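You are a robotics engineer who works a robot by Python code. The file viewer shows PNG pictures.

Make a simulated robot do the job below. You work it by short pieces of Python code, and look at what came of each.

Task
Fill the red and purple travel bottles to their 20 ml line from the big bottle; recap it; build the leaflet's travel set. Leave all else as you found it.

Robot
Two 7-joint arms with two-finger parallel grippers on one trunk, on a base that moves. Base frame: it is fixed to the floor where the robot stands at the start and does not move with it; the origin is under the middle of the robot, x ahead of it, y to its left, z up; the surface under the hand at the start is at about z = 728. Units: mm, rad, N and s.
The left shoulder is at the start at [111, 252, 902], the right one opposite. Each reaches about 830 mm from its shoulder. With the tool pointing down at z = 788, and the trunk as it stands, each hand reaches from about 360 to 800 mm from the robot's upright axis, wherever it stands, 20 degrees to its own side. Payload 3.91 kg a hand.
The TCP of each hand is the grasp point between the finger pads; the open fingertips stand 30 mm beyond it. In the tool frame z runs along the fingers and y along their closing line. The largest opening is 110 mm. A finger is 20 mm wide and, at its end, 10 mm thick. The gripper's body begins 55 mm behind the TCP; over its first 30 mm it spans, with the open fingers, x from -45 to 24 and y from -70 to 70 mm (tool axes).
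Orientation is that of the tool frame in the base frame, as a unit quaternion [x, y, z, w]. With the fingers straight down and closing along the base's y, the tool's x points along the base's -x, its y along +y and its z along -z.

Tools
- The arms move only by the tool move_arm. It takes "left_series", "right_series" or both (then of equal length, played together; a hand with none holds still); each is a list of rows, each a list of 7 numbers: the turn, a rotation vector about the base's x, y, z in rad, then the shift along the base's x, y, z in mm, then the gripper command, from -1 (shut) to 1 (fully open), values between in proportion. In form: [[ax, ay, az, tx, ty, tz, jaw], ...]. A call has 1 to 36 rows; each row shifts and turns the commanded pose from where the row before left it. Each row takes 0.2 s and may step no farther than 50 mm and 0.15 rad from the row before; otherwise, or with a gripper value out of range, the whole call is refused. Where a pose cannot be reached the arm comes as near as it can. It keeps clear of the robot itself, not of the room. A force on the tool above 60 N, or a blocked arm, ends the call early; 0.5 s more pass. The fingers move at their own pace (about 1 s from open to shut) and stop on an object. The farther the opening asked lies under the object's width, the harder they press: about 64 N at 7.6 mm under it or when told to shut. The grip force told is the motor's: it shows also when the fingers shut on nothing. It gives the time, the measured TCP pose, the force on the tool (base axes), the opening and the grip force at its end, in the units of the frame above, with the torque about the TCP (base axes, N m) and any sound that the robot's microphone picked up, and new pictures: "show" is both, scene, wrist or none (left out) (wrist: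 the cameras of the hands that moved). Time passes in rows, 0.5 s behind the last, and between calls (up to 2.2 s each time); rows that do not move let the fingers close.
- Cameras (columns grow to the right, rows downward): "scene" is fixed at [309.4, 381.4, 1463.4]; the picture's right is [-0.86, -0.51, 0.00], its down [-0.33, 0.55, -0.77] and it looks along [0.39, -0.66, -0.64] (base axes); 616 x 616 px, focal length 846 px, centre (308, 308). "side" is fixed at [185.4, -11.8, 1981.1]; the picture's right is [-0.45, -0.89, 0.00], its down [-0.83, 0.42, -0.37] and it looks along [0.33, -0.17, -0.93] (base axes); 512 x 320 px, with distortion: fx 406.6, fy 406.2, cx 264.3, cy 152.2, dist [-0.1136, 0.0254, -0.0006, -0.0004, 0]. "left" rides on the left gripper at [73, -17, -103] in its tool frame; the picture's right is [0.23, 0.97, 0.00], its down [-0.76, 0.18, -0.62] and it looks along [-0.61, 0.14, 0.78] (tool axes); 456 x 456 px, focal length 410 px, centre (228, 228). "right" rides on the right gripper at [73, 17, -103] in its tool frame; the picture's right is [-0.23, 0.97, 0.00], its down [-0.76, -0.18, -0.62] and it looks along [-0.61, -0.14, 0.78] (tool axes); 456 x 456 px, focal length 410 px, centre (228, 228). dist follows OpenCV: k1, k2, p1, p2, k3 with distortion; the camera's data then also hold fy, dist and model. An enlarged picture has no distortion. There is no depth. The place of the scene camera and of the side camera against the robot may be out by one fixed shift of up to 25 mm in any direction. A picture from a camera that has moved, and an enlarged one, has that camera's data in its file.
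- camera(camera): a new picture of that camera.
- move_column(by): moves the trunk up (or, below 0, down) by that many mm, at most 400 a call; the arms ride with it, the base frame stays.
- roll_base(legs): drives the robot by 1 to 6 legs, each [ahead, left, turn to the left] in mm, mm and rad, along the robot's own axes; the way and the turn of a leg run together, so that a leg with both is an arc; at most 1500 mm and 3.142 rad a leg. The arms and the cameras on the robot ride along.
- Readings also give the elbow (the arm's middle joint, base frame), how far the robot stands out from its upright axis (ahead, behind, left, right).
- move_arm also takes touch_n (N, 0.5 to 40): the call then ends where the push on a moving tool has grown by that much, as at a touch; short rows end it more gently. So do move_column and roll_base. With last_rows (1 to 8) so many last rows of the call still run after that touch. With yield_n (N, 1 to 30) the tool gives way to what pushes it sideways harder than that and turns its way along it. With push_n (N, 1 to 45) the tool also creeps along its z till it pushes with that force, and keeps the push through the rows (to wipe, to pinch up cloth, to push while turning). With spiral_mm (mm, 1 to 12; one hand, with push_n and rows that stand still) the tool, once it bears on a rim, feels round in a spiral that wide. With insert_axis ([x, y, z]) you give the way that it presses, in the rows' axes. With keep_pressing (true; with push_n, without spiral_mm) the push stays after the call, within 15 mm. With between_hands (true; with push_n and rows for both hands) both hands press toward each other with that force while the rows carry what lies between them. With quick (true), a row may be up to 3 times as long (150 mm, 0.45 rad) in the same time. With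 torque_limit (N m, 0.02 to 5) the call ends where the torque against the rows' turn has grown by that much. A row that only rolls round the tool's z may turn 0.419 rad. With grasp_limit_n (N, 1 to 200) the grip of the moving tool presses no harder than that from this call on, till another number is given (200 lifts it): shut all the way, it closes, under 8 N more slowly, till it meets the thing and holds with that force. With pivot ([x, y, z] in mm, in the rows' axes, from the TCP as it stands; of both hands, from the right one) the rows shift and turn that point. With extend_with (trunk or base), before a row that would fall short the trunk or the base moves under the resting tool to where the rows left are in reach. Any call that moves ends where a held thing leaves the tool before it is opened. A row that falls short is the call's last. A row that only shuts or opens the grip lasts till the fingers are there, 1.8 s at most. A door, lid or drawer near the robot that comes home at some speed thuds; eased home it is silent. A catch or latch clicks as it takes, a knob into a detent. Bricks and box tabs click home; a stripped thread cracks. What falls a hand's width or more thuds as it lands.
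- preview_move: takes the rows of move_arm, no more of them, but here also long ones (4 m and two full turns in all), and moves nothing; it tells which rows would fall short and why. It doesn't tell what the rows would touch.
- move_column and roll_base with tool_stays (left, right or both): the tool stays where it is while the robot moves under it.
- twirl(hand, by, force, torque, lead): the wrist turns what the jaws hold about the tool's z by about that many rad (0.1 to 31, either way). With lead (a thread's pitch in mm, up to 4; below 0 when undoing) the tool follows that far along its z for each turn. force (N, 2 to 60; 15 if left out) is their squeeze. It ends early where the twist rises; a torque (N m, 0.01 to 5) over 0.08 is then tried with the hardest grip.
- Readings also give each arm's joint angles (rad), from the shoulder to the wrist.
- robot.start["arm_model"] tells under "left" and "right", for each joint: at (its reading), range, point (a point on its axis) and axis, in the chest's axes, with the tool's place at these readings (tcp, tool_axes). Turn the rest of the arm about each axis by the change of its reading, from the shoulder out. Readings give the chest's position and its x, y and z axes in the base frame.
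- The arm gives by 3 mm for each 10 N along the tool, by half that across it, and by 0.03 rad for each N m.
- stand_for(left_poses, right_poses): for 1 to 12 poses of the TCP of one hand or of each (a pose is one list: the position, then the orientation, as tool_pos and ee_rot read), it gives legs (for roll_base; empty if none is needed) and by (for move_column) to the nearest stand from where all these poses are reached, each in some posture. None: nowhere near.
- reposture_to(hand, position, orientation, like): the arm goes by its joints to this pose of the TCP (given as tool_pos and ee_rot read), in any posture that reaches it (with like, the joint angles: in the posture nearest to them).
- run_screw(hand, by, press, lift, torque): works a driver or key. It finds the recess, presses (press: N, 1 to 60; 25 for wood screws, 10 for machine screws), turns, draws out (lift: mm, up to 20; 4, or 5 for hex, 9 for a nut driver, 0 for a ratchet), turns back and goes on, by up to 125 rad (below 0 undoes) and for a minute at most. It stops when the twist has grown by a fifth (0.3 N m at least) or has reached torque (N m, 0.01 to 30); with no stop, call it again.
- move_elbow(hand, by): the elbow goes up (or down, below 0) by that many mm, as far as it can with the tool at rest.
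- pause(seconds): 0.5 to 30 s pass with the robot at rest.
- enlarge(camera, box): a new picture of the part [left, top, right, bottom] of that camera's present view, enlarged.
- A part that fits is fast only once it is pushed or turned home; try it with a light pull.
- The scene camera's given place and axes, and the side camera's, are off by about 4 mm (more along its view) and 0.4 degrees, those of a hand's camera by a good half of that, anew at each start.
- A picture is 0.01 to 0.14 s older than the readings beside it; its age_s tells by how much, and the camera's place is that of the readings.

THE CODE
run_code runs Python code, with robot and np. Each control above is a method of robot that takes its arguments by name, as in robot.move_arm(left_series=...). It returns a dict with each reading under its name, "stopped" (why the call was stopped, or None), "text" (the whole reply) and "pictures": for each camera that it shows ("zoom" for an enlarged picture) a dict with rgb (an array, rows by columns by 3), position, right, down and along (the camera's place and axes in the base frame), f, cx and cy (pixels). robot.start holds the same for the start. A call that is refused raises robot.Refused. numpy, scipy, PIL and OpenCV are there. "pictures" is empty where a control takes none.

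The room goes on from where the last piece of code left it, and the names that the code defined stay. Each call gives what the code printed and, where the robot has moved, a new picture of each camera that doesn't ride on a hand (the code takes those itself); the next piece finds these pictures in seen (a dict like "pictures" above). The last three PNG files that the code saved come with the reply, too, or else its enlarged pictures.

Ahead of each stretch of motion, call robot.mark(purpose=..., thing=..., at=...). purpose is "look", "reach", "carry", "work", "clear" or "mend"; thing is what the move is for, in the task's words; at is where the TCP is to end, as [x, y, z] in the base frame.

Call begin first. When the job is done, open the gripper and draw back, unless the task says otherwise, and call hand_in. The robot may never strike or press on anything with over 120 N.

Request:
begin()

```text
The code runs in /workdir/runs/start0.
clock: 0.0
left_tool_pos: [541.2, 223.4, 1004.1]
left_ee_rot: [0.0, 1.0, 0.0, 0.0]
left_ft_force: [0.5, -0.7, 0.5]
left_ft_torque: [0.01, 0.0, -0.02]
left_opening: 110.3
left_grasp_force: 0.1
left_joint angles: [2.826, 0.634, -1.484, 1.45, 1.986, -2.011, 0.93]
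left_elbow: [357.6, 425.6, 1048.2]
right_tool_pos: [386.5, -194.3, 1004.2]
right_ee_rot: [-0.001, 1.0, 0.0, 0.0]
right_ft_force: [-1.3, 0.4, 0.0]
right_ft_torque: [0.0, -0.03, -0.01]
right_opening: 109.9
right_grasp_force: 0.0
right_joint angles: [2.827, 0.749, -1.229, 1.965, -0.869, 2.011, -1.689]
right_elbow: [330.5, -456.6, 1042.3]
trunk travel left (down, up): [-165.0, 350.0]
robot x, y, heading: [0.3, 1.8, -0.003]
stands out: [593.0, 324.0, 496.0, 530.0]
chest position: [95.8, 0.5, 915.9]
chest axes: [[0.7539, 0.0, -0.657], [0.0, 1.0, 0.0], [0.657, 0.0, 0.7539]]
at 0 s; pictures: scene, side
```

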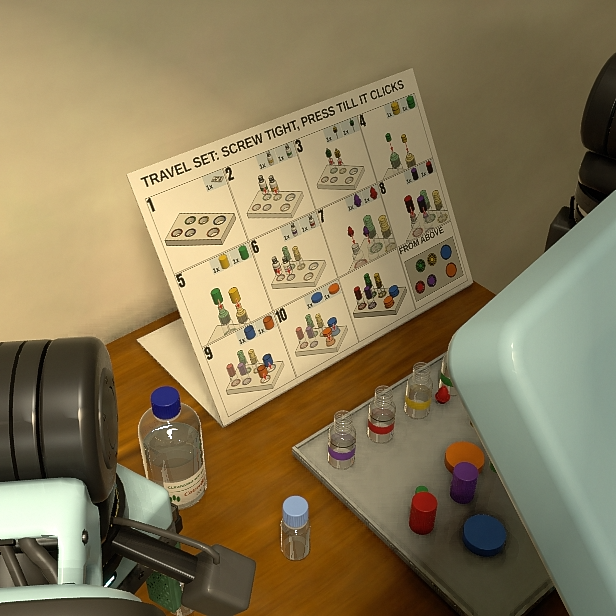

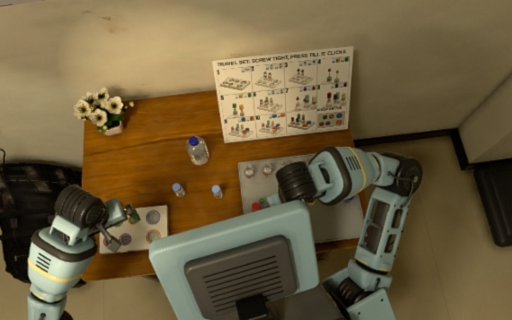

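```python
from PIL import Image
print(robot.start.keys())
print(robot.start['arm_model'])
def save(r,name,key='zoom'):
    Image.fromarray(r['pictures'][key]['rgb']).save(name)
a=robot.enlarge(camera='scene',box=[120,60,480,420]); save(a,'a.png')
print({k:(v if k!='rgb' else v.shape) for k,v in a['pictures']['zoom'].items()})
b=robot.enlarge(camera='side',box=[60,100,260,300]); save(b,'b.png')
c=robot.enlarge(camera='side',box=[200,100,400,300]); save(c,'c.png')
```

```text
dict_keys(['stopped', 'text', 'clock', 'left_tool_pos', 'left_ee_rot', 'left_ft_force', 'left_ft_torque', 'left_opening', 'left_grasp_force', 'left_joint angles', 'left_elbow', 'right_tool_pos', 'right_ee_rot', 'right_ft_force', 'right_ft_torque', 'right_opening', 'right_grasp_force', 'right_joint angles', 'right_elbow', 'trunk travel left (down, up)', 'robot x, y, heading', 'stands out', 'chest position', 'chest axes', 'pictures', 'arm_model'])
{'left': {'at': [2.82656, 0.6339, -1.48301, 1.44967, 1.98584, -2.0101, 0.92991], 'range': [[-1.15192, 2.96706], [-0.40143, 2.56563], [-2.56563, 2.56563], [0.03491, 2.51327], [-2.86234, 2.86234], [-2.00713, 2.00713], [-3.00197, 3.00197]], 'point': [[20.0, 182.0, 0.0], [20.0, 252.0, 0.0], [44.9, 311.1, 76.5], [106.1, 425.1, 272.6], [125.8, 374.3, 359.7], [152.7, 222.8, 501.0], [188.9, 222.8, 459.6]], 'axis': [[0.0, -1.0, 0.0], [-0.9508, 0.0, 0.3099], [-0.2496, -0.5924, -0.766], [0.9632, -0.0706, -0.2593], [-0.1289, 0.7252, -0.6764], [-0.6041, -0.5983, -0.5263], [-0.6569, 0.0, 0.754]], 'slides': [False, False, False, False, False, False, False], 'tcp': [277.6, 222.8, 357.8], 'tool_axes': [[-0.754, -0.0004, -0.6569], [-0.0003, 1.0, -0.0003], [0.6569, 0.0, -0.754]]}, 'right': {'at': [2.82743, 0.74962, -1.22906, 1.96559, -0.86848, 2.00992, -1.69018], 'range': [[-1.15192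, 2.96706], [-0.40143, 2.56563], [-2.56563, 2.56563], [0.03491, 2.51327], [-2.86234, 2.86234], [-2.00713, 2.00713], [-3.00197, 3.00197]], 'point': [[20.0, -182.0, 0.0], [20.0, -252.0, 0.0], [42.6, -320.0, 69.5], [91.7, -458.0, 253.1], [77.1, -380.6, 319.1], [35.7, -192.9, 400.9], [71.8, -192.9, 359.4]], 'axis': [[0.0, -1.0, 0.0], [0.951, 0.0, -0.3091], [0.2262, -0.6813, 0.6962], [-0.9666, -0.2453, 0.074], [-0.1981, 0.8986, 0.3914], [-0.7485, 0.1192, -0.6524], [0.6571, 0.0001, -0.7538]], 'slides': [False, False, False, False, False, False, False], 'tcp': [160.5, -192.9, 257.6], 'tool_axes': [[-0.7538, 0.0, -0.6571], [0.0, 1.0, 0.0], [0.6571, 0.0001, -0.7538]]}}
{'position': array([ 309.4,  381.4, 1463.4]), 'right': array([-0.8587, -0.5124,  0.    ]), 'down': array([-0.3299,  0.5528, -0.7652]), 'along': array([ 0.3921, -0.6571, -0.6438]), 'f': 1448.0, 'cx': 321.7, 'cy': 424.4, 'age_s': 0.025, 'rgb': (616, 616, 3)}
at 0 s; pictures: a.png, b.png, c.png
```

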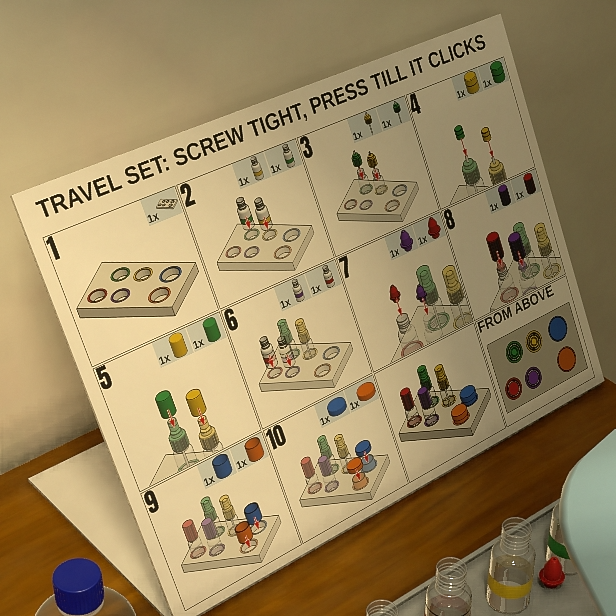

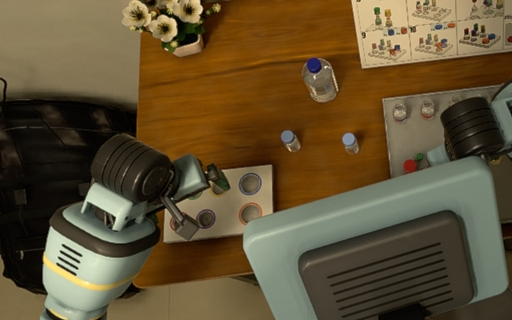

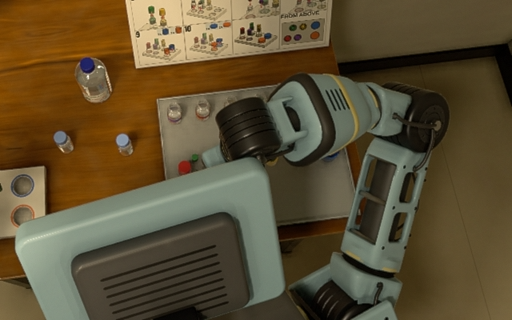

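```python
def zoom(cam,box,name=None):
    r=robot.enlarge(camera=cam,box=box); 
    if name: save(r,name)
    return r['pictures']['zoom']
zoom('scene',[140,160,250,270],'a.png');zoom('scene',[215,125,325,235],'b.png');zoom('scene',[285,105,395,215],'c.png')
```

```text
at 0 s; pictures: a.png, b.png, c.png
```

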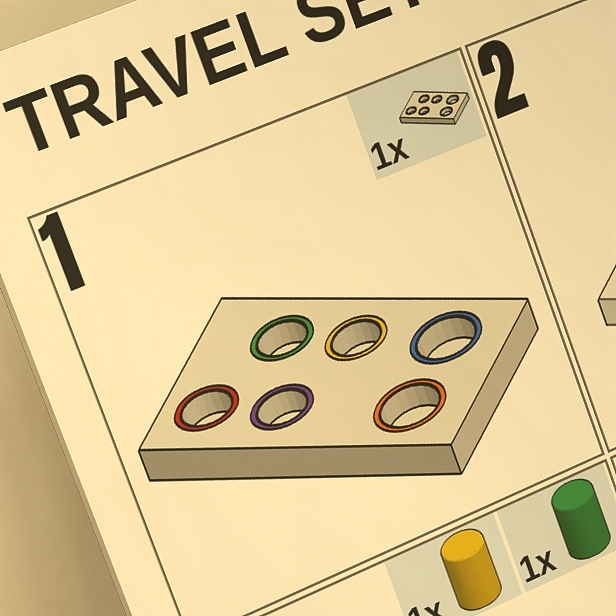

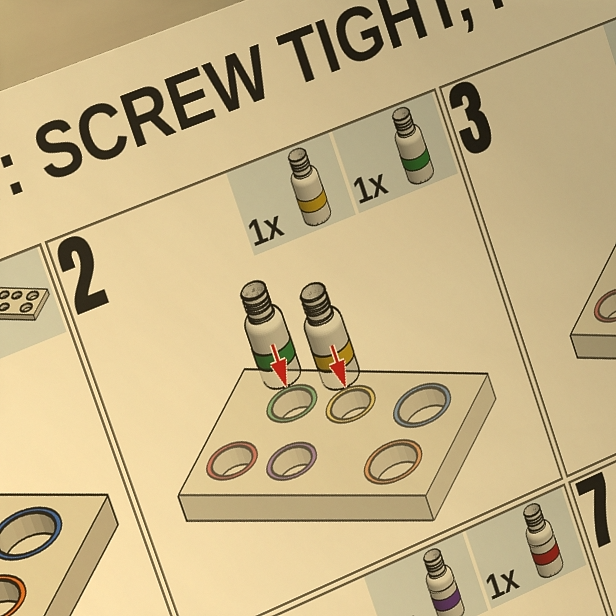

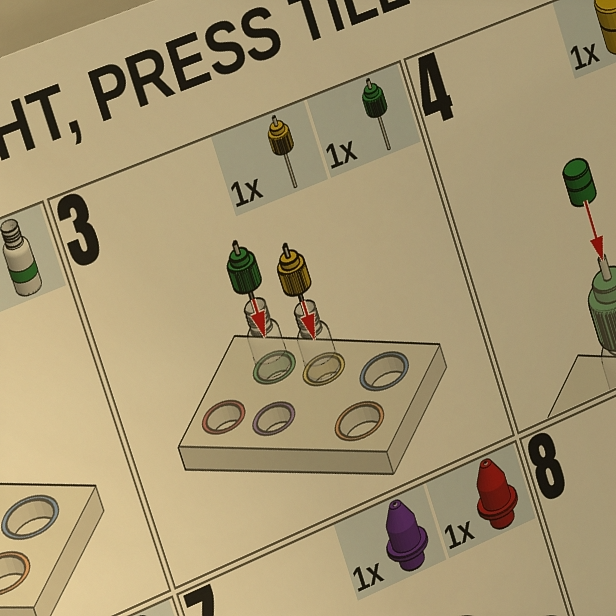

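```python
zoom('scene',[345,80,455,190],'a.png');zoom('scene',[165,235,275,345],'b.png');zoom('scene',[240,200,350,310],'c.png')
```

```text
at 0 s; pictures: a.png, b.png, c.png
```

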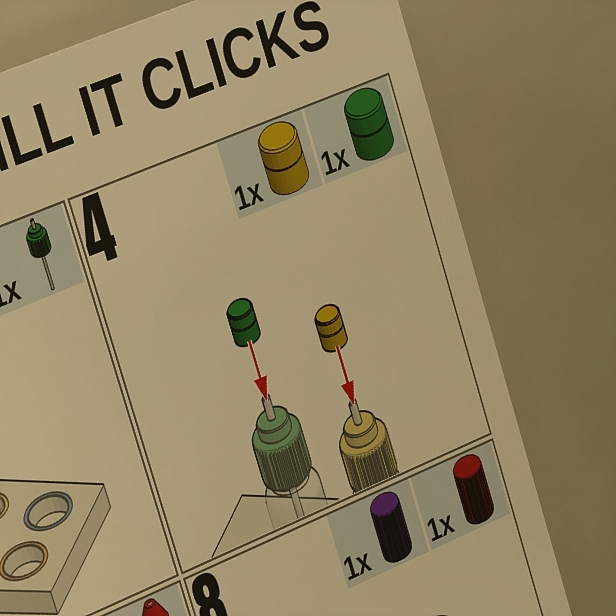

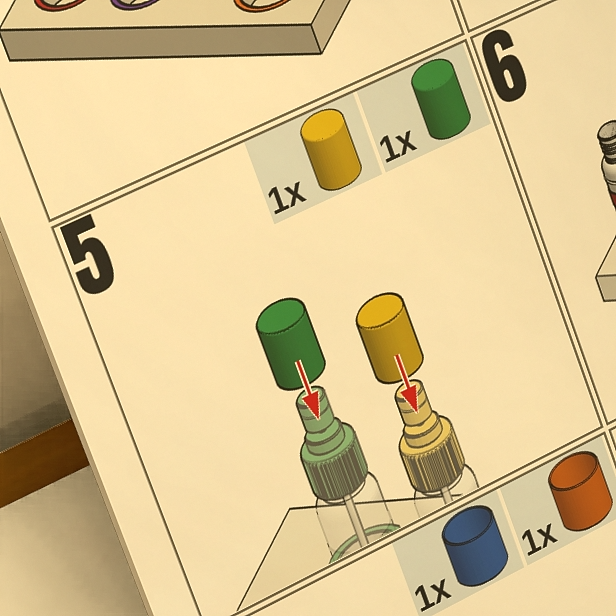

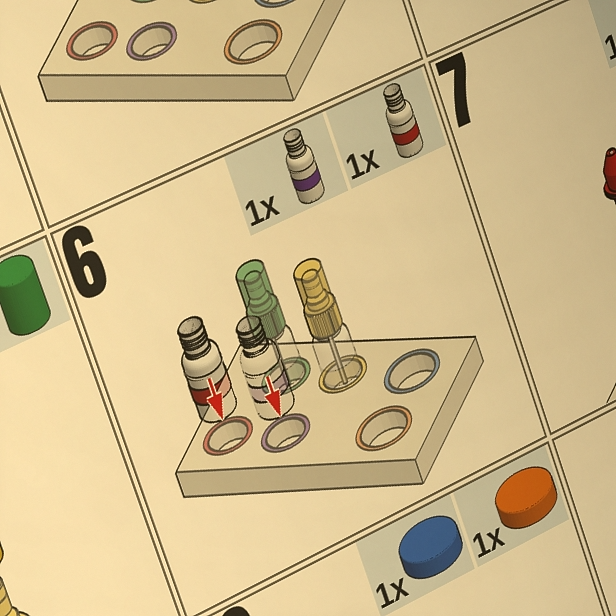

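```python
zoom('scene',[310,175,420,285],'a.png');zoom('scene',[370,145,480,255],'b.png');zoom('scene',[195,305,305,415],'c.png')
```

```text
at 0 s; pictures: a.png, b.png, c.png
```

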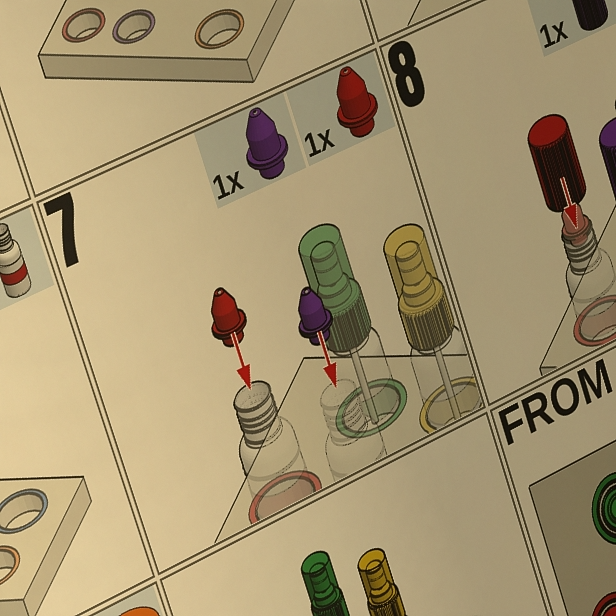

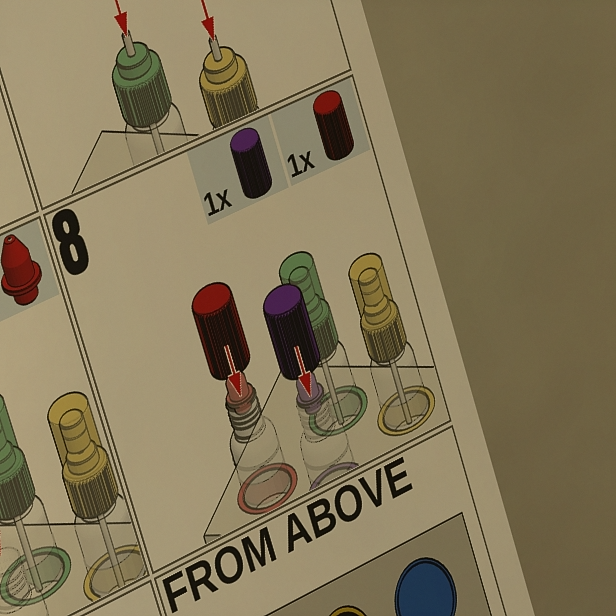

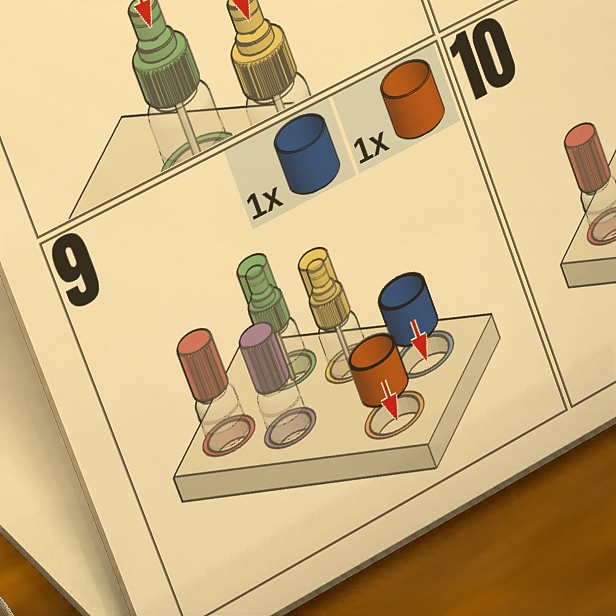

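```python
zoom('scene',[265,275,375,385],'a.png');zoom('scene',[330,240,440,350],'b.png');zoom('scene',[380,215,490,325],'c.png')
```

```text
at 0 s; pictures: a.png, b.png, c.png
```

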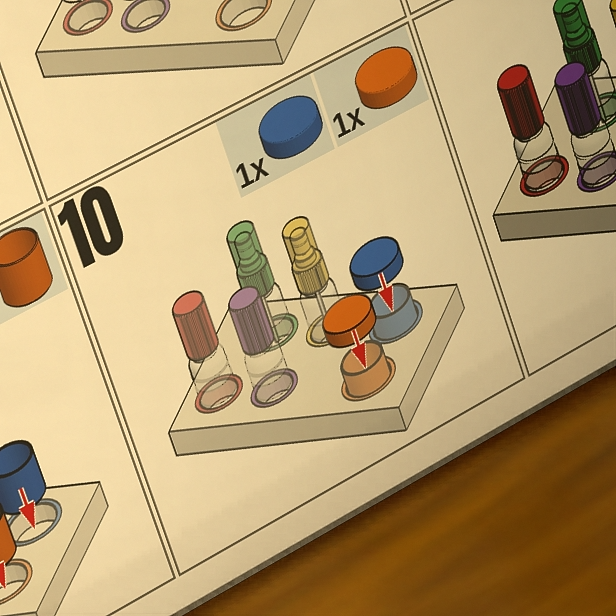

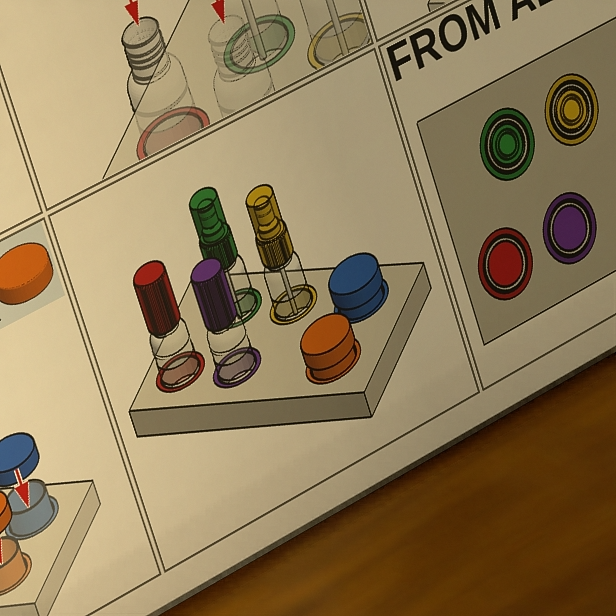

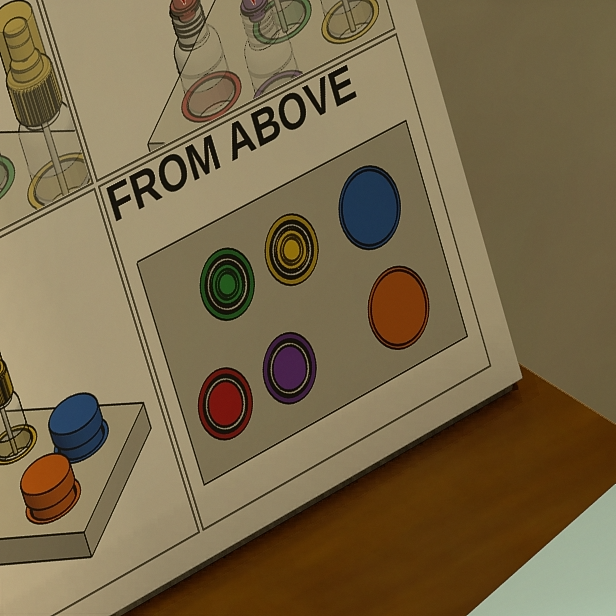

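```python
def cam(c,name=None):
    r=robot.camera(camera=c)
    if name: save(r,name,c)
    return r['pictures'][c]
L0=cam('left','a.png');R0=cam('right','b.png');zoom('scene',[280,336,560,616],'c.png')
print({k:v for k,v in L0.items() if k!='rgb'});print({k:v for k,v in R0.items() if k!='rgb'})
```

```text
{'position': array([ 467.1,  206. , 1107.6]), 'right': array([-0.227 ,  0.9738, -0.0015]), 'down': array([0.7626, 0.1788, 0.6216]), 'along': array([ 0.6056,  0.14  , -0.7834]), 'f': 409.9, 'cx': 228.0, 'cy': 228.0, 'age_s': 0.033}
{'position': array([ 312.3, -177. , 1107.7]), 'right': array([ 2.264e-01,  9.740e-01, -4.000e-04]), 'down': array([ 0.7615, -0.1767,  0.6236]), 'along': array([ 0.6073, -0.1416, -0.7817]), 'f': 409.9, 'cx': 228.0, 'cy': 228.0, 'age_s': 0.036}
at 0 s; pictures: a.png, b.png, c.png
```

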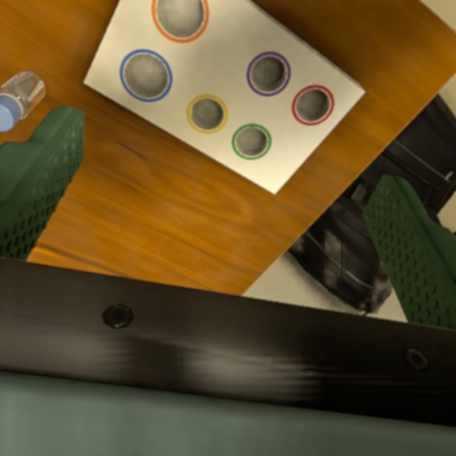

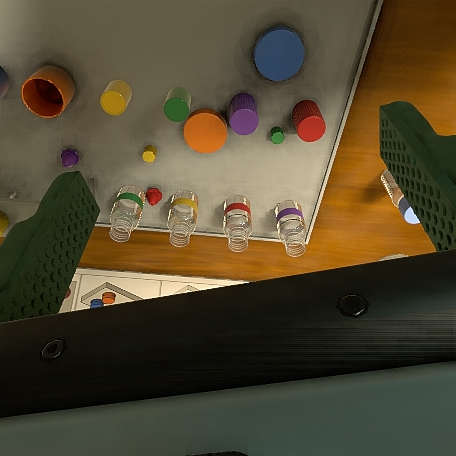

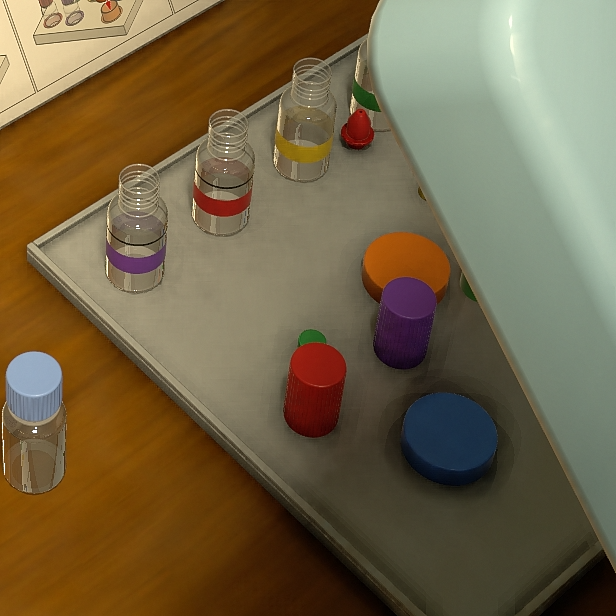

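```python
Z1=zoom('right',[0,20,170,190],'a.png');Z2=zoom('right',[150,10,330,190],'b.png');Z3=zoom('right',[100,120,320,340],'c.png')
```

```text
at 0 s; pictures: a.png, b.png, c.png
```

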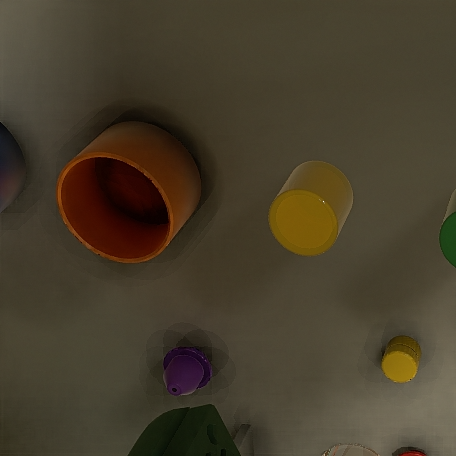

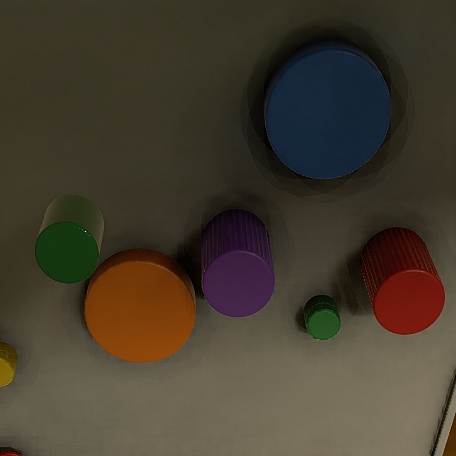

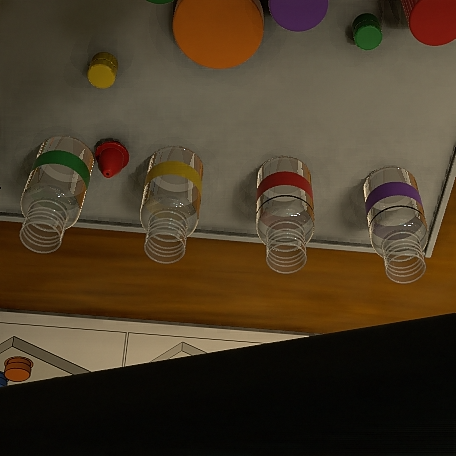

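```python
Z4=zoom('scene',[110,380,250,520],'a.png');Z5=zoom('scene',[315,375,415,475],'b.png');Z6=zoom('left',[80,0,380,300],'c.png')
```

```text
at 0 s; pictures: a.png, b.png, c.png
```

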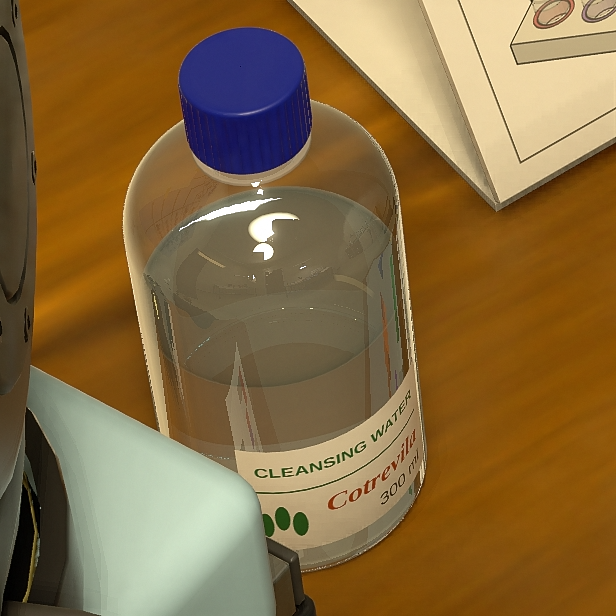

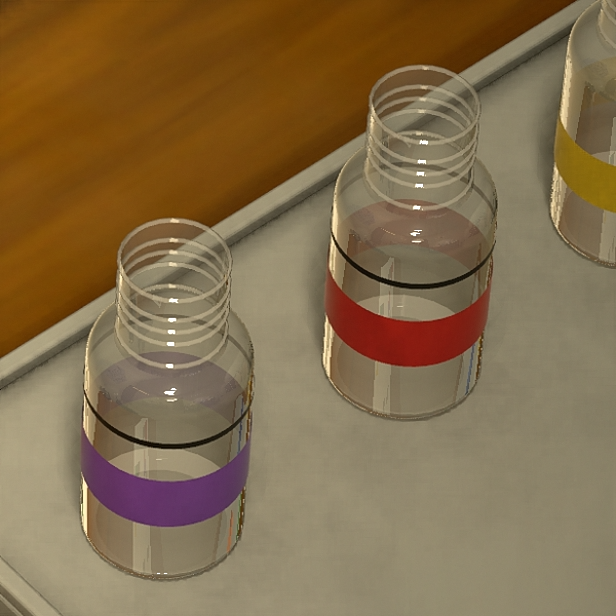

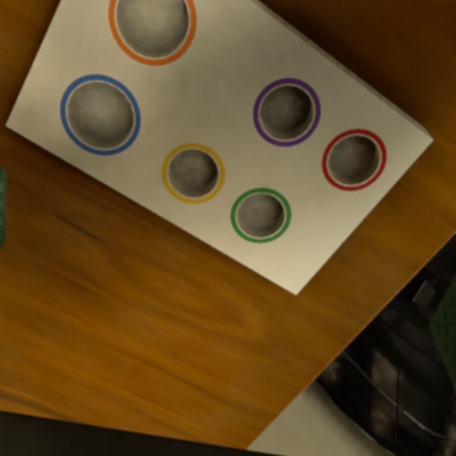

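```python
Z7=zoom('side',[230,140,380,260],'a.png');Z8=zoom('side',[160,120,260,220],'b.png');Z9=zoom('side',[80,180,180,280],'c.png')
```

```text
at 0 s; pictures: a.png, b.png, c.png
```

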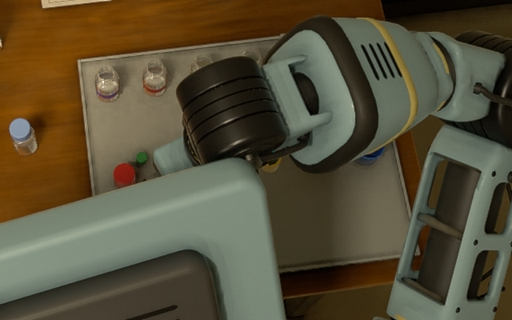

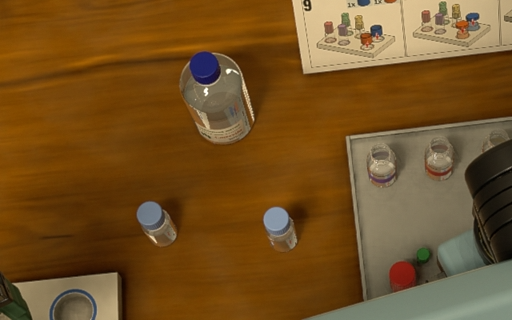

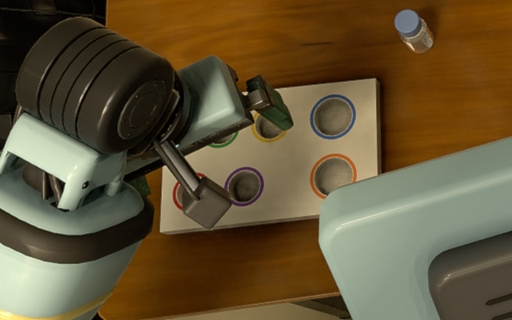

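```python
np.set_printoptions(precision=1,suppress=True,linewidth=150)
def ray(p,u,v):
    d=np.array(p['along'])+np.array(p['right'])*(u-p['cx'])/p['f']+np.array(p['down'])*(v-p['cy'])/p['f']
    return np.array(p['position'],float),d/np.linalg.norm(d)
def onz(p,u,v,z):
    o,d=ray(p,u,v); return o+d*(z-o[2])/d[2]
def proj(p,X):
    d=np.array(X,float)-p['position']; w=d@p['along']
    return np.stack([p['cx']+p['f']*(d@p['right'])/w,p['cy']+p['f']*(d@p['down'])/w],-1)
def tri(*obs):
    A=np.zeros((3,3));b=np.zeros(3);rs=[]
    for p,u,v in obs:
        o,d=ray(p,u,v);M=np.eye(3)-np.outer(d,d);A+=M;b+=M@o;rs.append((o,M))
    X=np.linalg.solve(A,b)
    return X,[round(float(np.linalg.norm(M@(X-o))),1) for o,M in rs]
S1=zoom('scene',[280,336,560,616])
for n,z in dict(Z1=Z1,Z2=Z2,Z3=Z3,Z4=Z4,Z5=Z5,Z6=Z6,Z7=Z7,Z8=Z8,Z9=Z9).items(): print(n,z['rgb'].shape,z['f'],z['cx'],z['cy'])
print('purple mouth',tri((Z5,175,257),(Z3,405,268)))
print('red mouth',tri((Z5,425,103),(Z3,286,258)))
print('red cap top',tri((S1,318,364),(Z2,409,302)))
print('purple cap top',tri((S1,408,298),(Z2,238,283)))
print('blue lid top',tri((S1,450,432),(Z2,328,115)))
print('orange lid top',tri((S1,407,262),(Z2,140,311)))
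print('tray corner',tri((S1,29,246),(Z3,428,257)))
print('red nozzle tip',tri((S1,361,111),(Z3,108,173)))
print('big cap top',tri((Z4,242,70),(Z8,205,64)))
print('blue small1',tri((S1,34,372),(Z8,277,218)))
print('red cap side',tri((S1,318,364),(Z8,402,273)), tri((Z2,409,302),(Z8,402,273)))
print('holes')
for n,a,b in [('blue',(101,115),(333,116)),('orange',(152,20),(334,176)),('purple',(287,112),(244,186))]:
    print(n,tri((Z6,*a),(Z9,*b)))
print('corner',tri((Z6,6,125),(Z9,376,78)))
```

```text
Z1 (456, 456, 3) 1099.5 611.6 557.9
Z2 (456, 456, 3) 1038.4 197.6 552.3
Z3 (456, 456, 3) 849.6 265.3 223.9
Z4 (616, 616, 3) 3723.4 871.2 -316.8
Z5 (616, 616, 3) 5212.7 -43.1 -412.7
Z6 (456, 456, 3) 623.1 225.0 346.6
Z7 (320, 512, 3) 1065.3 146.9 32.1
Z8 (320, 512, 3) 1286.9 429.6 102.8
Z9 (320, 512, 3) 1244.6 677.7 -85.8
purple mouth (array([ 596.7, -171.7,  791.5]), [3.4, 3.4])
red mouth (array([ 576.2, -227.2,  792.1]), [3.7, 3.7])
red cap top (array([ 484.2, -138.9,  758.1]), [4.0, 4.0])
purple cap top (array([ 463.8, -197.4,  756.8]), [4.0, 4.0])
blue lid top (array([ 422.5, -156.3,  728.3]), [4.2, 4.2])
orange lid top (array([ 477.9, -238.4,  732.3]), [3.5, 3.5])
tray corner (array([ 651.7, -156.3,  724.3]), [4.0, 4.0])
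red nozzle tip (array([ 536.6, -311.5,  747.7]), [3.9, 3.9])
big cap top (array([722.7, -43.7, 864.2]), [2.9, 2.9])
blue small1 (array([575.8, -44.3, 791.2]), [1.7, 1.7])
red cap side (array([ 477.5, -130. ,  766.9]), [0.6, 0.6]) (array([ 482.2, -135.5,  761.9]), [6.3, 6.3])
holes
blue (array([585.7, 166.2, 773.5]), [2.3, 2.3])
orange (array([534.8, 186.4, 764.2]), [4.4, 4.4])
purple (array([544.9, 253.4, 827.7]), [3.6, 3.6])
corner (array([605.2, 115.3, 766. ]), [2.7, 2.7])
at 0 s; pictures: 029_zoom.png
```

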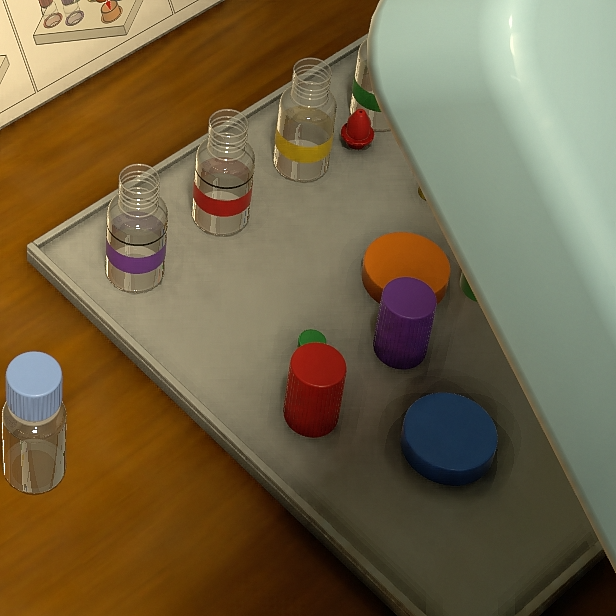

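```python
SIDE=zoom('side',[0,0,512,320]); SC=cam('scene')
print(SIDE['f'],SIDE['cx'],SIDE['cy'])
Image.fromarray(SIDE['rgb']).resize((1536,960),Image.LANCZOS).save('a.png')
for n,uv in dict(leaf_fl=(222,427),leaf_fr=(474,284),leaf_bl=(137,341),tray_c=(293,448),tray_n=(497,616)).items():
    print(n,onz(SC,*uv,725))
for n,uv in dict(blue=(101,115),orange=(152,20),purple=(287,112),red=(354,160),yellow=(193,173),green=(261,215),c1=(6,125),c2=(296,294),c3=(433,139)).items():
    print(n,onz(Z6,*uv,750),onz(Z6,*uv,760))
for n,uv in dict(ojar=(47,90),ycap=(115,98),gcap=(178,104),pnoz=(70,157),ybut=(149,154),gbut=(277,134),ypump=(0,225),tube=(90,180)).items():
    print(n,onz(R0,*uv,735))
print([m for m in dir(robot) if not m.startswith('_')])
```

```text
380.4 264.6 151.6
leaf_fl [ 734.9 -136.8  725. ]
leaf_fr [ 586.  -536.5  725. ]
leaf_bl [ 915.3 -201.7  725. ]
tray_c [ 647.5 -152.   725. ]
tray_n [373.6 -75.2 725. ]
blue [596.6 163.6 750. ] [593.  164.8 760. ]
orange [542.1 184.1 750. ] [540.  184.7 760. ]
purple [571.1 265.6 750. ] [568.2 263.9 760. ]
red [588.9 312.2 750. ] [585.5 309.2 760. ]
yellow [618.4 221.  750. ] [614.2 220.6 760. ]
green [635.8 268.  750. ] [631.  266.2 760. ]
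c1 [614.6 111.3 750. ] [610.5 114.  760. ]
c2 [687.5 306.9 750. ] [681.4 304.1 760. ]
c3 [566.6 352.3 750. ] [563.8 348.2 760. ]
ojar [ 406.6 -369.5  735. ]
ycap [ 427.8 -311.7  735. ]
gcap [ 446.5 -256.5  735. ]
pnoz [ 474.9 -380.8  735. ]
ybut [ 489.9 -301.   735. ]
gbut [ 497.6 -170.8  735. ]
ypump [ 537.9 -500.4  735. ]
tube [ 505.  -372.7  735. ]
['Refused', 'start']
at 0 s; pictures: a.png
```

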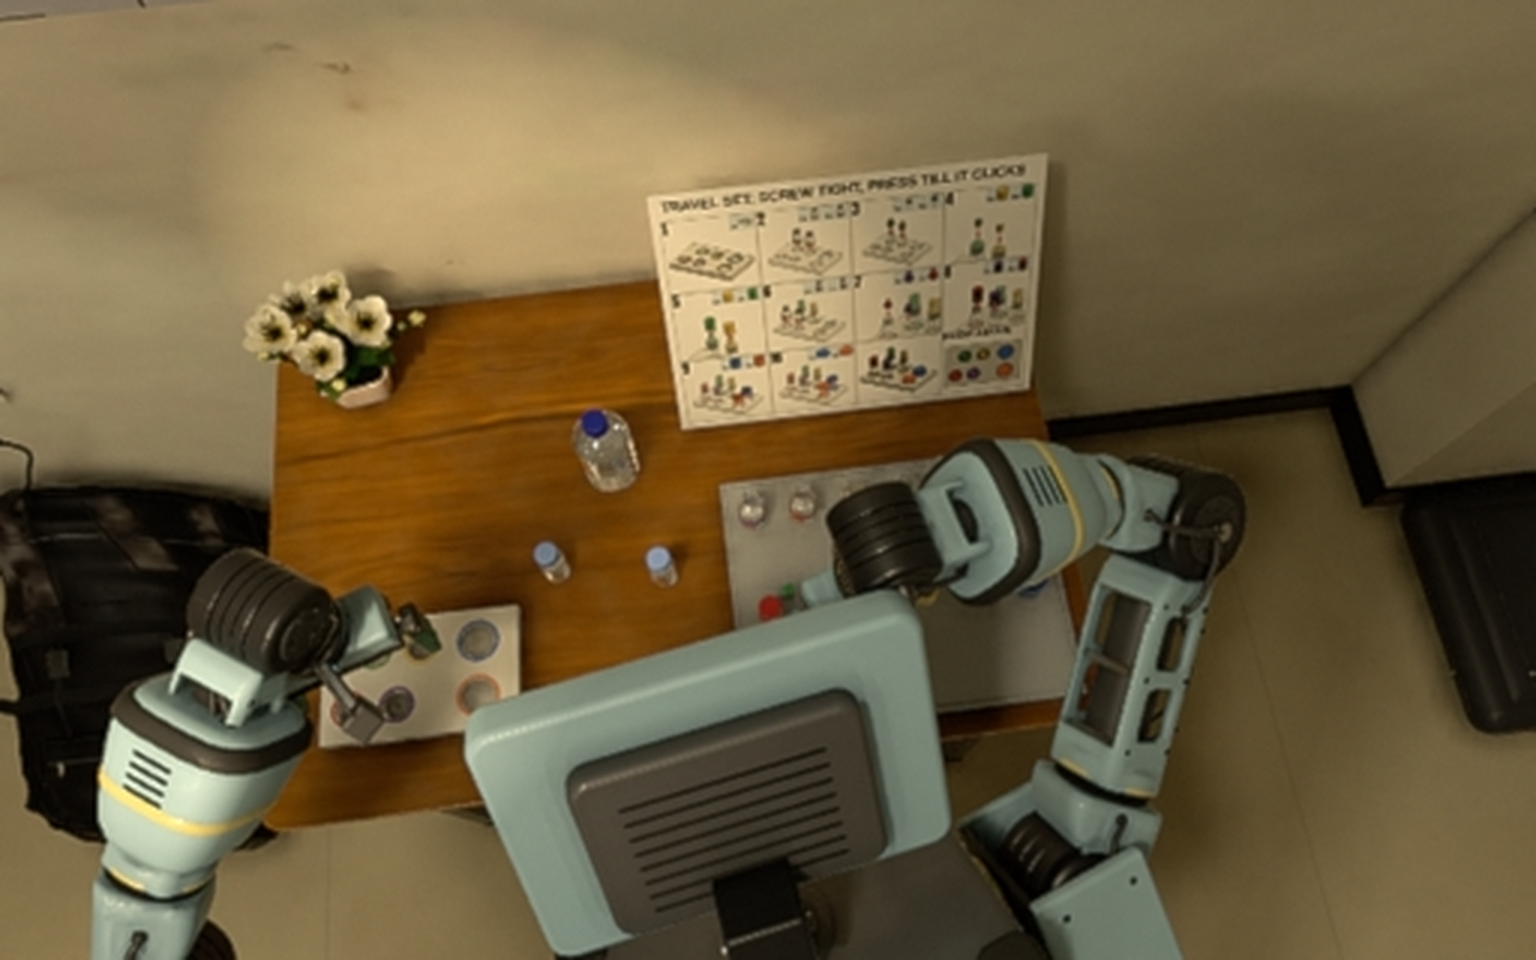

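```python
from scipy.spatial.transform import Rotation as Rot
from scipy.optimize import least_squares
for n,uv in dict(fl=(270,830),fm=(950,738),fr=(1062,727),rr=(1035,390),bl=(280,350),tray_fr=(1068,697),tray_c=(720,485),h1=(519,605),h2=(320,748),leaf=(683,429)).items():
    print(n,onz(SIDE,uv[0]/3,uv[1]/3,725))
AM=robot.start['arm_model']
state=dict(robot.start)
def chest(s=None):
    s=s or state
    return np.array(s['chest position'],float),np.array(s['chest axes'],float).T
def fk(hand,q,ch=None,full=False):
    m=AM[hand]; R=np.eye(3); t=np.zeros(3); pts=[]
    for i in range(7):
        a=np.array(m['axis'][i]);a=a/np.linalg.norm(a);p=np.array(m['point'][i])
        pts.append(R@p+t)
        Ri=Rot.from_rotvec(a*(q[i]-m['at'][i])).as_matrix()
        t=R@(p-Ri@p)+t; R=R@Ri
    cp,cR=ch or chest()
    P=cp+cR@(R@np.array(m['tcp'])+t); RR=cR@R@np.array(m['tool_axes']).T
    if full: return P,RR,[cp+cR@p for p in pts]
    return P,RR
for h in ['left','right']:
    P,RR,pts=fk(h,state[h+'_joint angles'],full=True); print(P,RR.round(3).tolist(),np.array(pts))
print(robot.start['text'])
```

```text
fl [508.4 439.7 725. ]
fm [ 267.9 -242.8  725. ]
fr [ 223.1 -356.7  725. ]
rr [ 581.1 -541.5  725. ]
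bl [1049.1  260.   725. ]
tray_fr [ 247.6 -379.7  725. ]
tray_c [ 643.2 -147.1  725. ]
h1 [615.5 117.2 725. ]
h2 [565.5 366.6 725. ]
leaf [ 727.9 -138.5  725. ]
[ 540.1  223.5 1002.7] [[-1.0, -0.001, -0.002], [-0.001, 1.0, 0.001], [0.002, 0.001, -1.0]] [[ 110.9  182.5  902.8]
 [ 110.9  252.5  902.8]
 [ 179.9  311.6  944. ]
 [ 355.   425.6 1051.5]
 [ 427.1  374.8 1104.1]
 [ 540.4  223.3 1192.7]
 [ 540.4  223.3 1137.7]]
[ 386.2 -192.4 1004.6] [[-1.0, 0.001, -0.0], [0.001, 1.0, -0.001], [0.0, -0.001, -1.0]] [[ 110.9 -181.5  902.8]
 [ 110.9 -251.5  902.8]
 [ 173.6 -319.5  940.3]
 [ 331.4 -457.3 1046.4]
 [ 363.8 -379.9 1105.8]
 [ 386.3 -192.2 1194.7]
 [ 386.3 -192.3 1139.7]]
clock: 0.0
left_tool_pos: [541.2, 223.4, 1004.1]
left_ee_rot: [0.0, 1.0, 0.0, 0.0]
left_ft_force: [0.5, -0.7, 0.5]
left_ft_torque: [0.01, 0.0, -0.02]
left_opening: 110.3
left_grasp_force: 0.1
left_joint angles: [2.826, 0.634, -1.484, 1.45, 1.986, -2.011, 0.93]
left_elbow: [357.6, 425.6, 1048.2]
right_tool_pos: [386.5, -194.3, 1004.2]
right_ee_rot: [-0.001, 1.0, 0.0, 0.0]
right_ft_force: [-1.3, 0.4, 0.0]
right_ft_torque: [0.0, -0.03, -0.01]
right_opening: 109.9
right_grasp_force: 0.0
right_joint angles: [2.827, 0.749, -1.229, 1.965, -0.869, 2.011, -1.689]
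right_elbow: [330.5, -456.6, 1042.3]
trunk travel left (down, up): [-165.0, 350.0]
robot x, y, heading: [0.3, 1.8, -0.003]
stands out: [593.0, 324.0, 496.0, 530.0]
chest position: [95.8, 0.5, 915.9]
chest axes: [[0.7539, 0.0, -0.657], [0.0, 1.0, 0.0], [0.657, 0.0, 0.7539]]
at 0 s; pictures: none, as the robot has not moved
```

```python
import cv2
U=np.array([0.941,-0.337,0]);V=np.array([0.337,0.941,0]);EZ=np.array([0,0,1.])
def Rz(d): return Rot.from_euler('z',d,degrees=True).as_matrix()
def Rax(ax,d): ax=np.array(ax,float); return Rot.from_rotvec(ax/np.linalg.norm(ax)*np.radians(d)).as_matrix()
RD=np.diag([-1.,1,-1])
def down(yaw): return Rz(yaw)@RD
def side(az,incl):
    # fingers point along azimuth az, incl degrees below level, camera on top
    a=np.radians(az);i=np.radians(incl)
    z=np.array([np.cos(a)*np.cos(i),np.sin(a)*np.cos(i),-np.sin(i)]);x=np.array([np.cos(a)*np.sin(i),np.sin(a)*np.sin(i),np.cos(i)])
    return np.stack([x,np.cross(z,x),z],1)
def pose(h,s=None):
    s=s or state
    return np.array(s[h+'_tool_pos'],float),Rot.from_quat(s[h+'_ee_rot']).as_matrix()
def ik(h,P,R,q0=None,ch=None):
    q0=np.array(state[h+'_joint angles'] if q0 is None else q0,float);rg=np.array(AM[h]['range']);q0=np.clip(q0,rg[:,0]+1e-3,rg[:,1]-1e-3)
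    def f(q):
        p,r=fk(h,q,ch); return np.r_[p-P,200*Rot.from_matrix(r@R.T).as_rotvec(),0.3*(q-q0)]
    s=least_squares(f,q0,bounds=(rg[:,0],rg[:,1]));e=f(s.x)
    return s.x,np.linalg.norm(e[:3]),np.degrees(np.linalg.norm(e[3:6])/200)
def jaw(mm): return float(np.clip(mm/55-1,-1,1))
JAW={'left':1.0,'right':1.0}
LOG=[]
def upd(r,quiet=False):
    global state
    state={**state,**{k:v for k,v in r.items() if k!='pictures'}}
    LOG.append({k:v for k,v in r.items() if k!='pictures'})
    if not quiet:
        keep=[l for l in r['text'].split('\n') if not l.startswith(('chest','stands out','trunk travel','robot x','left_elbow','right_elbow'))]
        print('\n'.join(keep))
    return r
def plan(h,wps,v=38,w=0.11,blend=35,ease=3,n=None,start=None):
    # wps: (pos, rot or None, jaw mm or None); returns rows along a rounded path
    p0,R0=start or pose(h); Ps=[p0];Rs=[R0];Js=[JAW[h]]
    for wp in wps:
        wp=list(wp)+[None]*(3-len(wp))
        Ps.append(Ps[-1] if wp[0] is None else np.array(wp[0],float));Rs.append(Rs[-1] if wp[1] is None else wp[1]);Js.append(Js[-1] if wp[2] is None else jaw(wp[2]))
    K=len(Ps)-1
    rv=[Rot.from_matrix(Rs[i+1]@Rs[i].T).as_rotvec() for i in range(K)]
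    L=np.array([max(np.linalg.norm(Ps[i+1]-Ps[i])/v,np.linalg.norm(rv[i])/w,1e-3) for i in range(K)]);S=np.r_[0,np.cumsum(L)]
    bl=[0]+[min(blend/v,L[i-1]/2,L[i]/2) for i in range(1,K)]+[0]
    def frac(s):
        f=np.clip((s-S[:-1])/L,0,1)
        for i in range(1,K):
            b=bl[i]
            if b>0 and abs(s-S[i])<b:
                t=(s-S[i]+b)/(2*b); f[i-1]=1-b*(1-t)**2/L[i-1]; f[i]=b*t*t/L[i]
        return f
    def at(s):
        f=frac(s);p=Ps[0]+sum(f[i]*(Ps[i+1]-Ps[i]) for i in range(K));R=Rs[0]
        for i in range(K): R=Rot.from_rotvec(rv[i]*f[i]).as_matrix()@R
        return p,R,Js[0]+sum(f[i]*(Js[i+1]-Js[i]) for i in range(K))
    if n is None: n=max(2,int(np.ceil(S[-1]+ease)))
    e=min(ease,n/2); sp=np.array([min(1,(k+.5)/e,(n-k-.5)/e) if e>0 else 1 for k in range(n)]); ss=np.cumsum(sp)/sp.sum()*S[-1]
    rows=[];pp,RR=p0,R0
    for s in ss:
        p,R,j=at(s); rows.append([float(x) for x in np.r_[Rot.from_matrix(R@RR.T).as_rotvec(),p-pp,np.clip(j,-1,1)]]);pp,RR=p,R
    return rows
def run(left=None,right=None,quiet=False,**kw):
    n=max(len(left or []),len(right or []));r=None
    for h,rows in (('left',left),('right',right)):
        if rows:
            while len(rows)<n: rows.append([0]*6+[rows[-1][6]])
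    for i in range(0,n,36):
        a={}
        if left: a['left_series']=left[i:i+36]
        if right: a['right_series']=right[i:i+36]
        r=robot.move_arm(**a,**kw)
        if left: JAW['left']=a['left_series'][-1][6]
        if right: JAW['right']=a['right_series'][-1][6]
        upd(r,quiet or (i+36<n and not r['stopped']))
        if r['stopped']: break
    return r
def go(h,wps,v=38,w=0.11,blend=35,ease=3,n=None,**kw):
    return run(**{h:plan(h,wps,v,w,blend,ease,n)},**kw)
def prev(h,wps,**kw):
    rows=plan(h,wps,**kw)
    if len(rows)>36: rows=plan(h,wps,n=36,ease=0)
    print(h,len(rows),robot.preview_move(**{h+'_series':rows})['text'])
def chain(h,wps,q=None,ch=None):
    q=state[h+'_joint angles'] if q is None else q
    p,R=fk(h,q,ch)
    for P,RR in wps:
        rv=Rot.from_matrix(RR@R.T).as_rotvec()
        for t in np.linspace(0,1,9)[1:]:
            q,ep,er=ik(h,p+(np.array(P)-p)*t,Rot.from_rotvec(rv*t).as_matrix()@R,q,ch)
        p,R=np.array(P,float),RR
        print(np.round(P),np.round(q,2).tolist(),round(ep,1),round(er,1),'elbow',fk(h,q,ch,True)[2][3])
    return q
wl=[((705,60,860),side(-83,12)),((720,-36,795),side(-83,12)),((650,-72,850),side(-75,12)),((552,-119,800),side(-50,88)),((460,73,800),side(-50,88))]
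chain('left',wl)
prev('left',wl)
wr=[((570,-227,860),down(20)),((576,-227,790),down(20)),((505,20,790),down(20)),((650,-80,930),down(20))]
chain('right',wr); prev('right',wr)
```

```text
[705  60 860] [2.17, 0.52, -1.36, 1.14, 2.63, -0.9, 1.87] 0.0 0.0 elbow [412.8 392.8 874.2]
[720 -36 795] [2.09, 0.26, -1.37, 0.93, 2.61, -0.82, 1.77] 0.0 0.0 elbow [434.5 310.1 842.3]
[650 -72 850] [2.29, 0.42, -1.62, 1.49, 2.54, -0.29, 2.15] 0.0 0.0 elbow [426.8 361.4 902.6]
[ 552 -119  800] [2.97, -0.4, -2.47, 1.03, 2.86, -1.19, 3.0] 9.0 5.7 elbow [ 358.2  105.2 1072.5]
[460  73 800] [2.97, 0.33, -2.24, 1.77, 2.46, -1.12, 3.0] 34.0 19.0 elbow [ 373.5  338.2 1090.9]
left 36 left hand would fall short: row 28, 29, 30, 31, 32, 33, 34, 35, 36 (row 28: joint 1, 7 at its end (1 is at the shoulder); short by 13.0 mm and 0.14 rad; another posture of the arm reaches the last pose; with extend_with the robot looks for a place from which the rows are in reach)
[ 570 -227  860] [2.47, 0.72, -1.39, 1.63, -1.41, 1.86, -2.54] 0.0 0.0 elbow [ 375.6 -448.   957.3]
[ 576 -227  790] [2.36, 0.74, -1.44, 1.68, -1.5, 1.74, -2.54] 0.0 0.0 elbow [ 375.1 -454.8  925.5]
[505  20 790] [2.38, 0.17, -1.46, 1.62, -1.47, 1.7, -2.03] 0.0 0.0 elbow [ 441.9 -279.2  938.3]
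[650 -80 930] [2.6, 0.12, -1.41, 0.87, -1.45, 1.92, -2.7] 0.0 0.0 elbow [ 426.9 -263.  1010.7]
right 24 every row is in reach
at 0 s; pictures: scene, side
```

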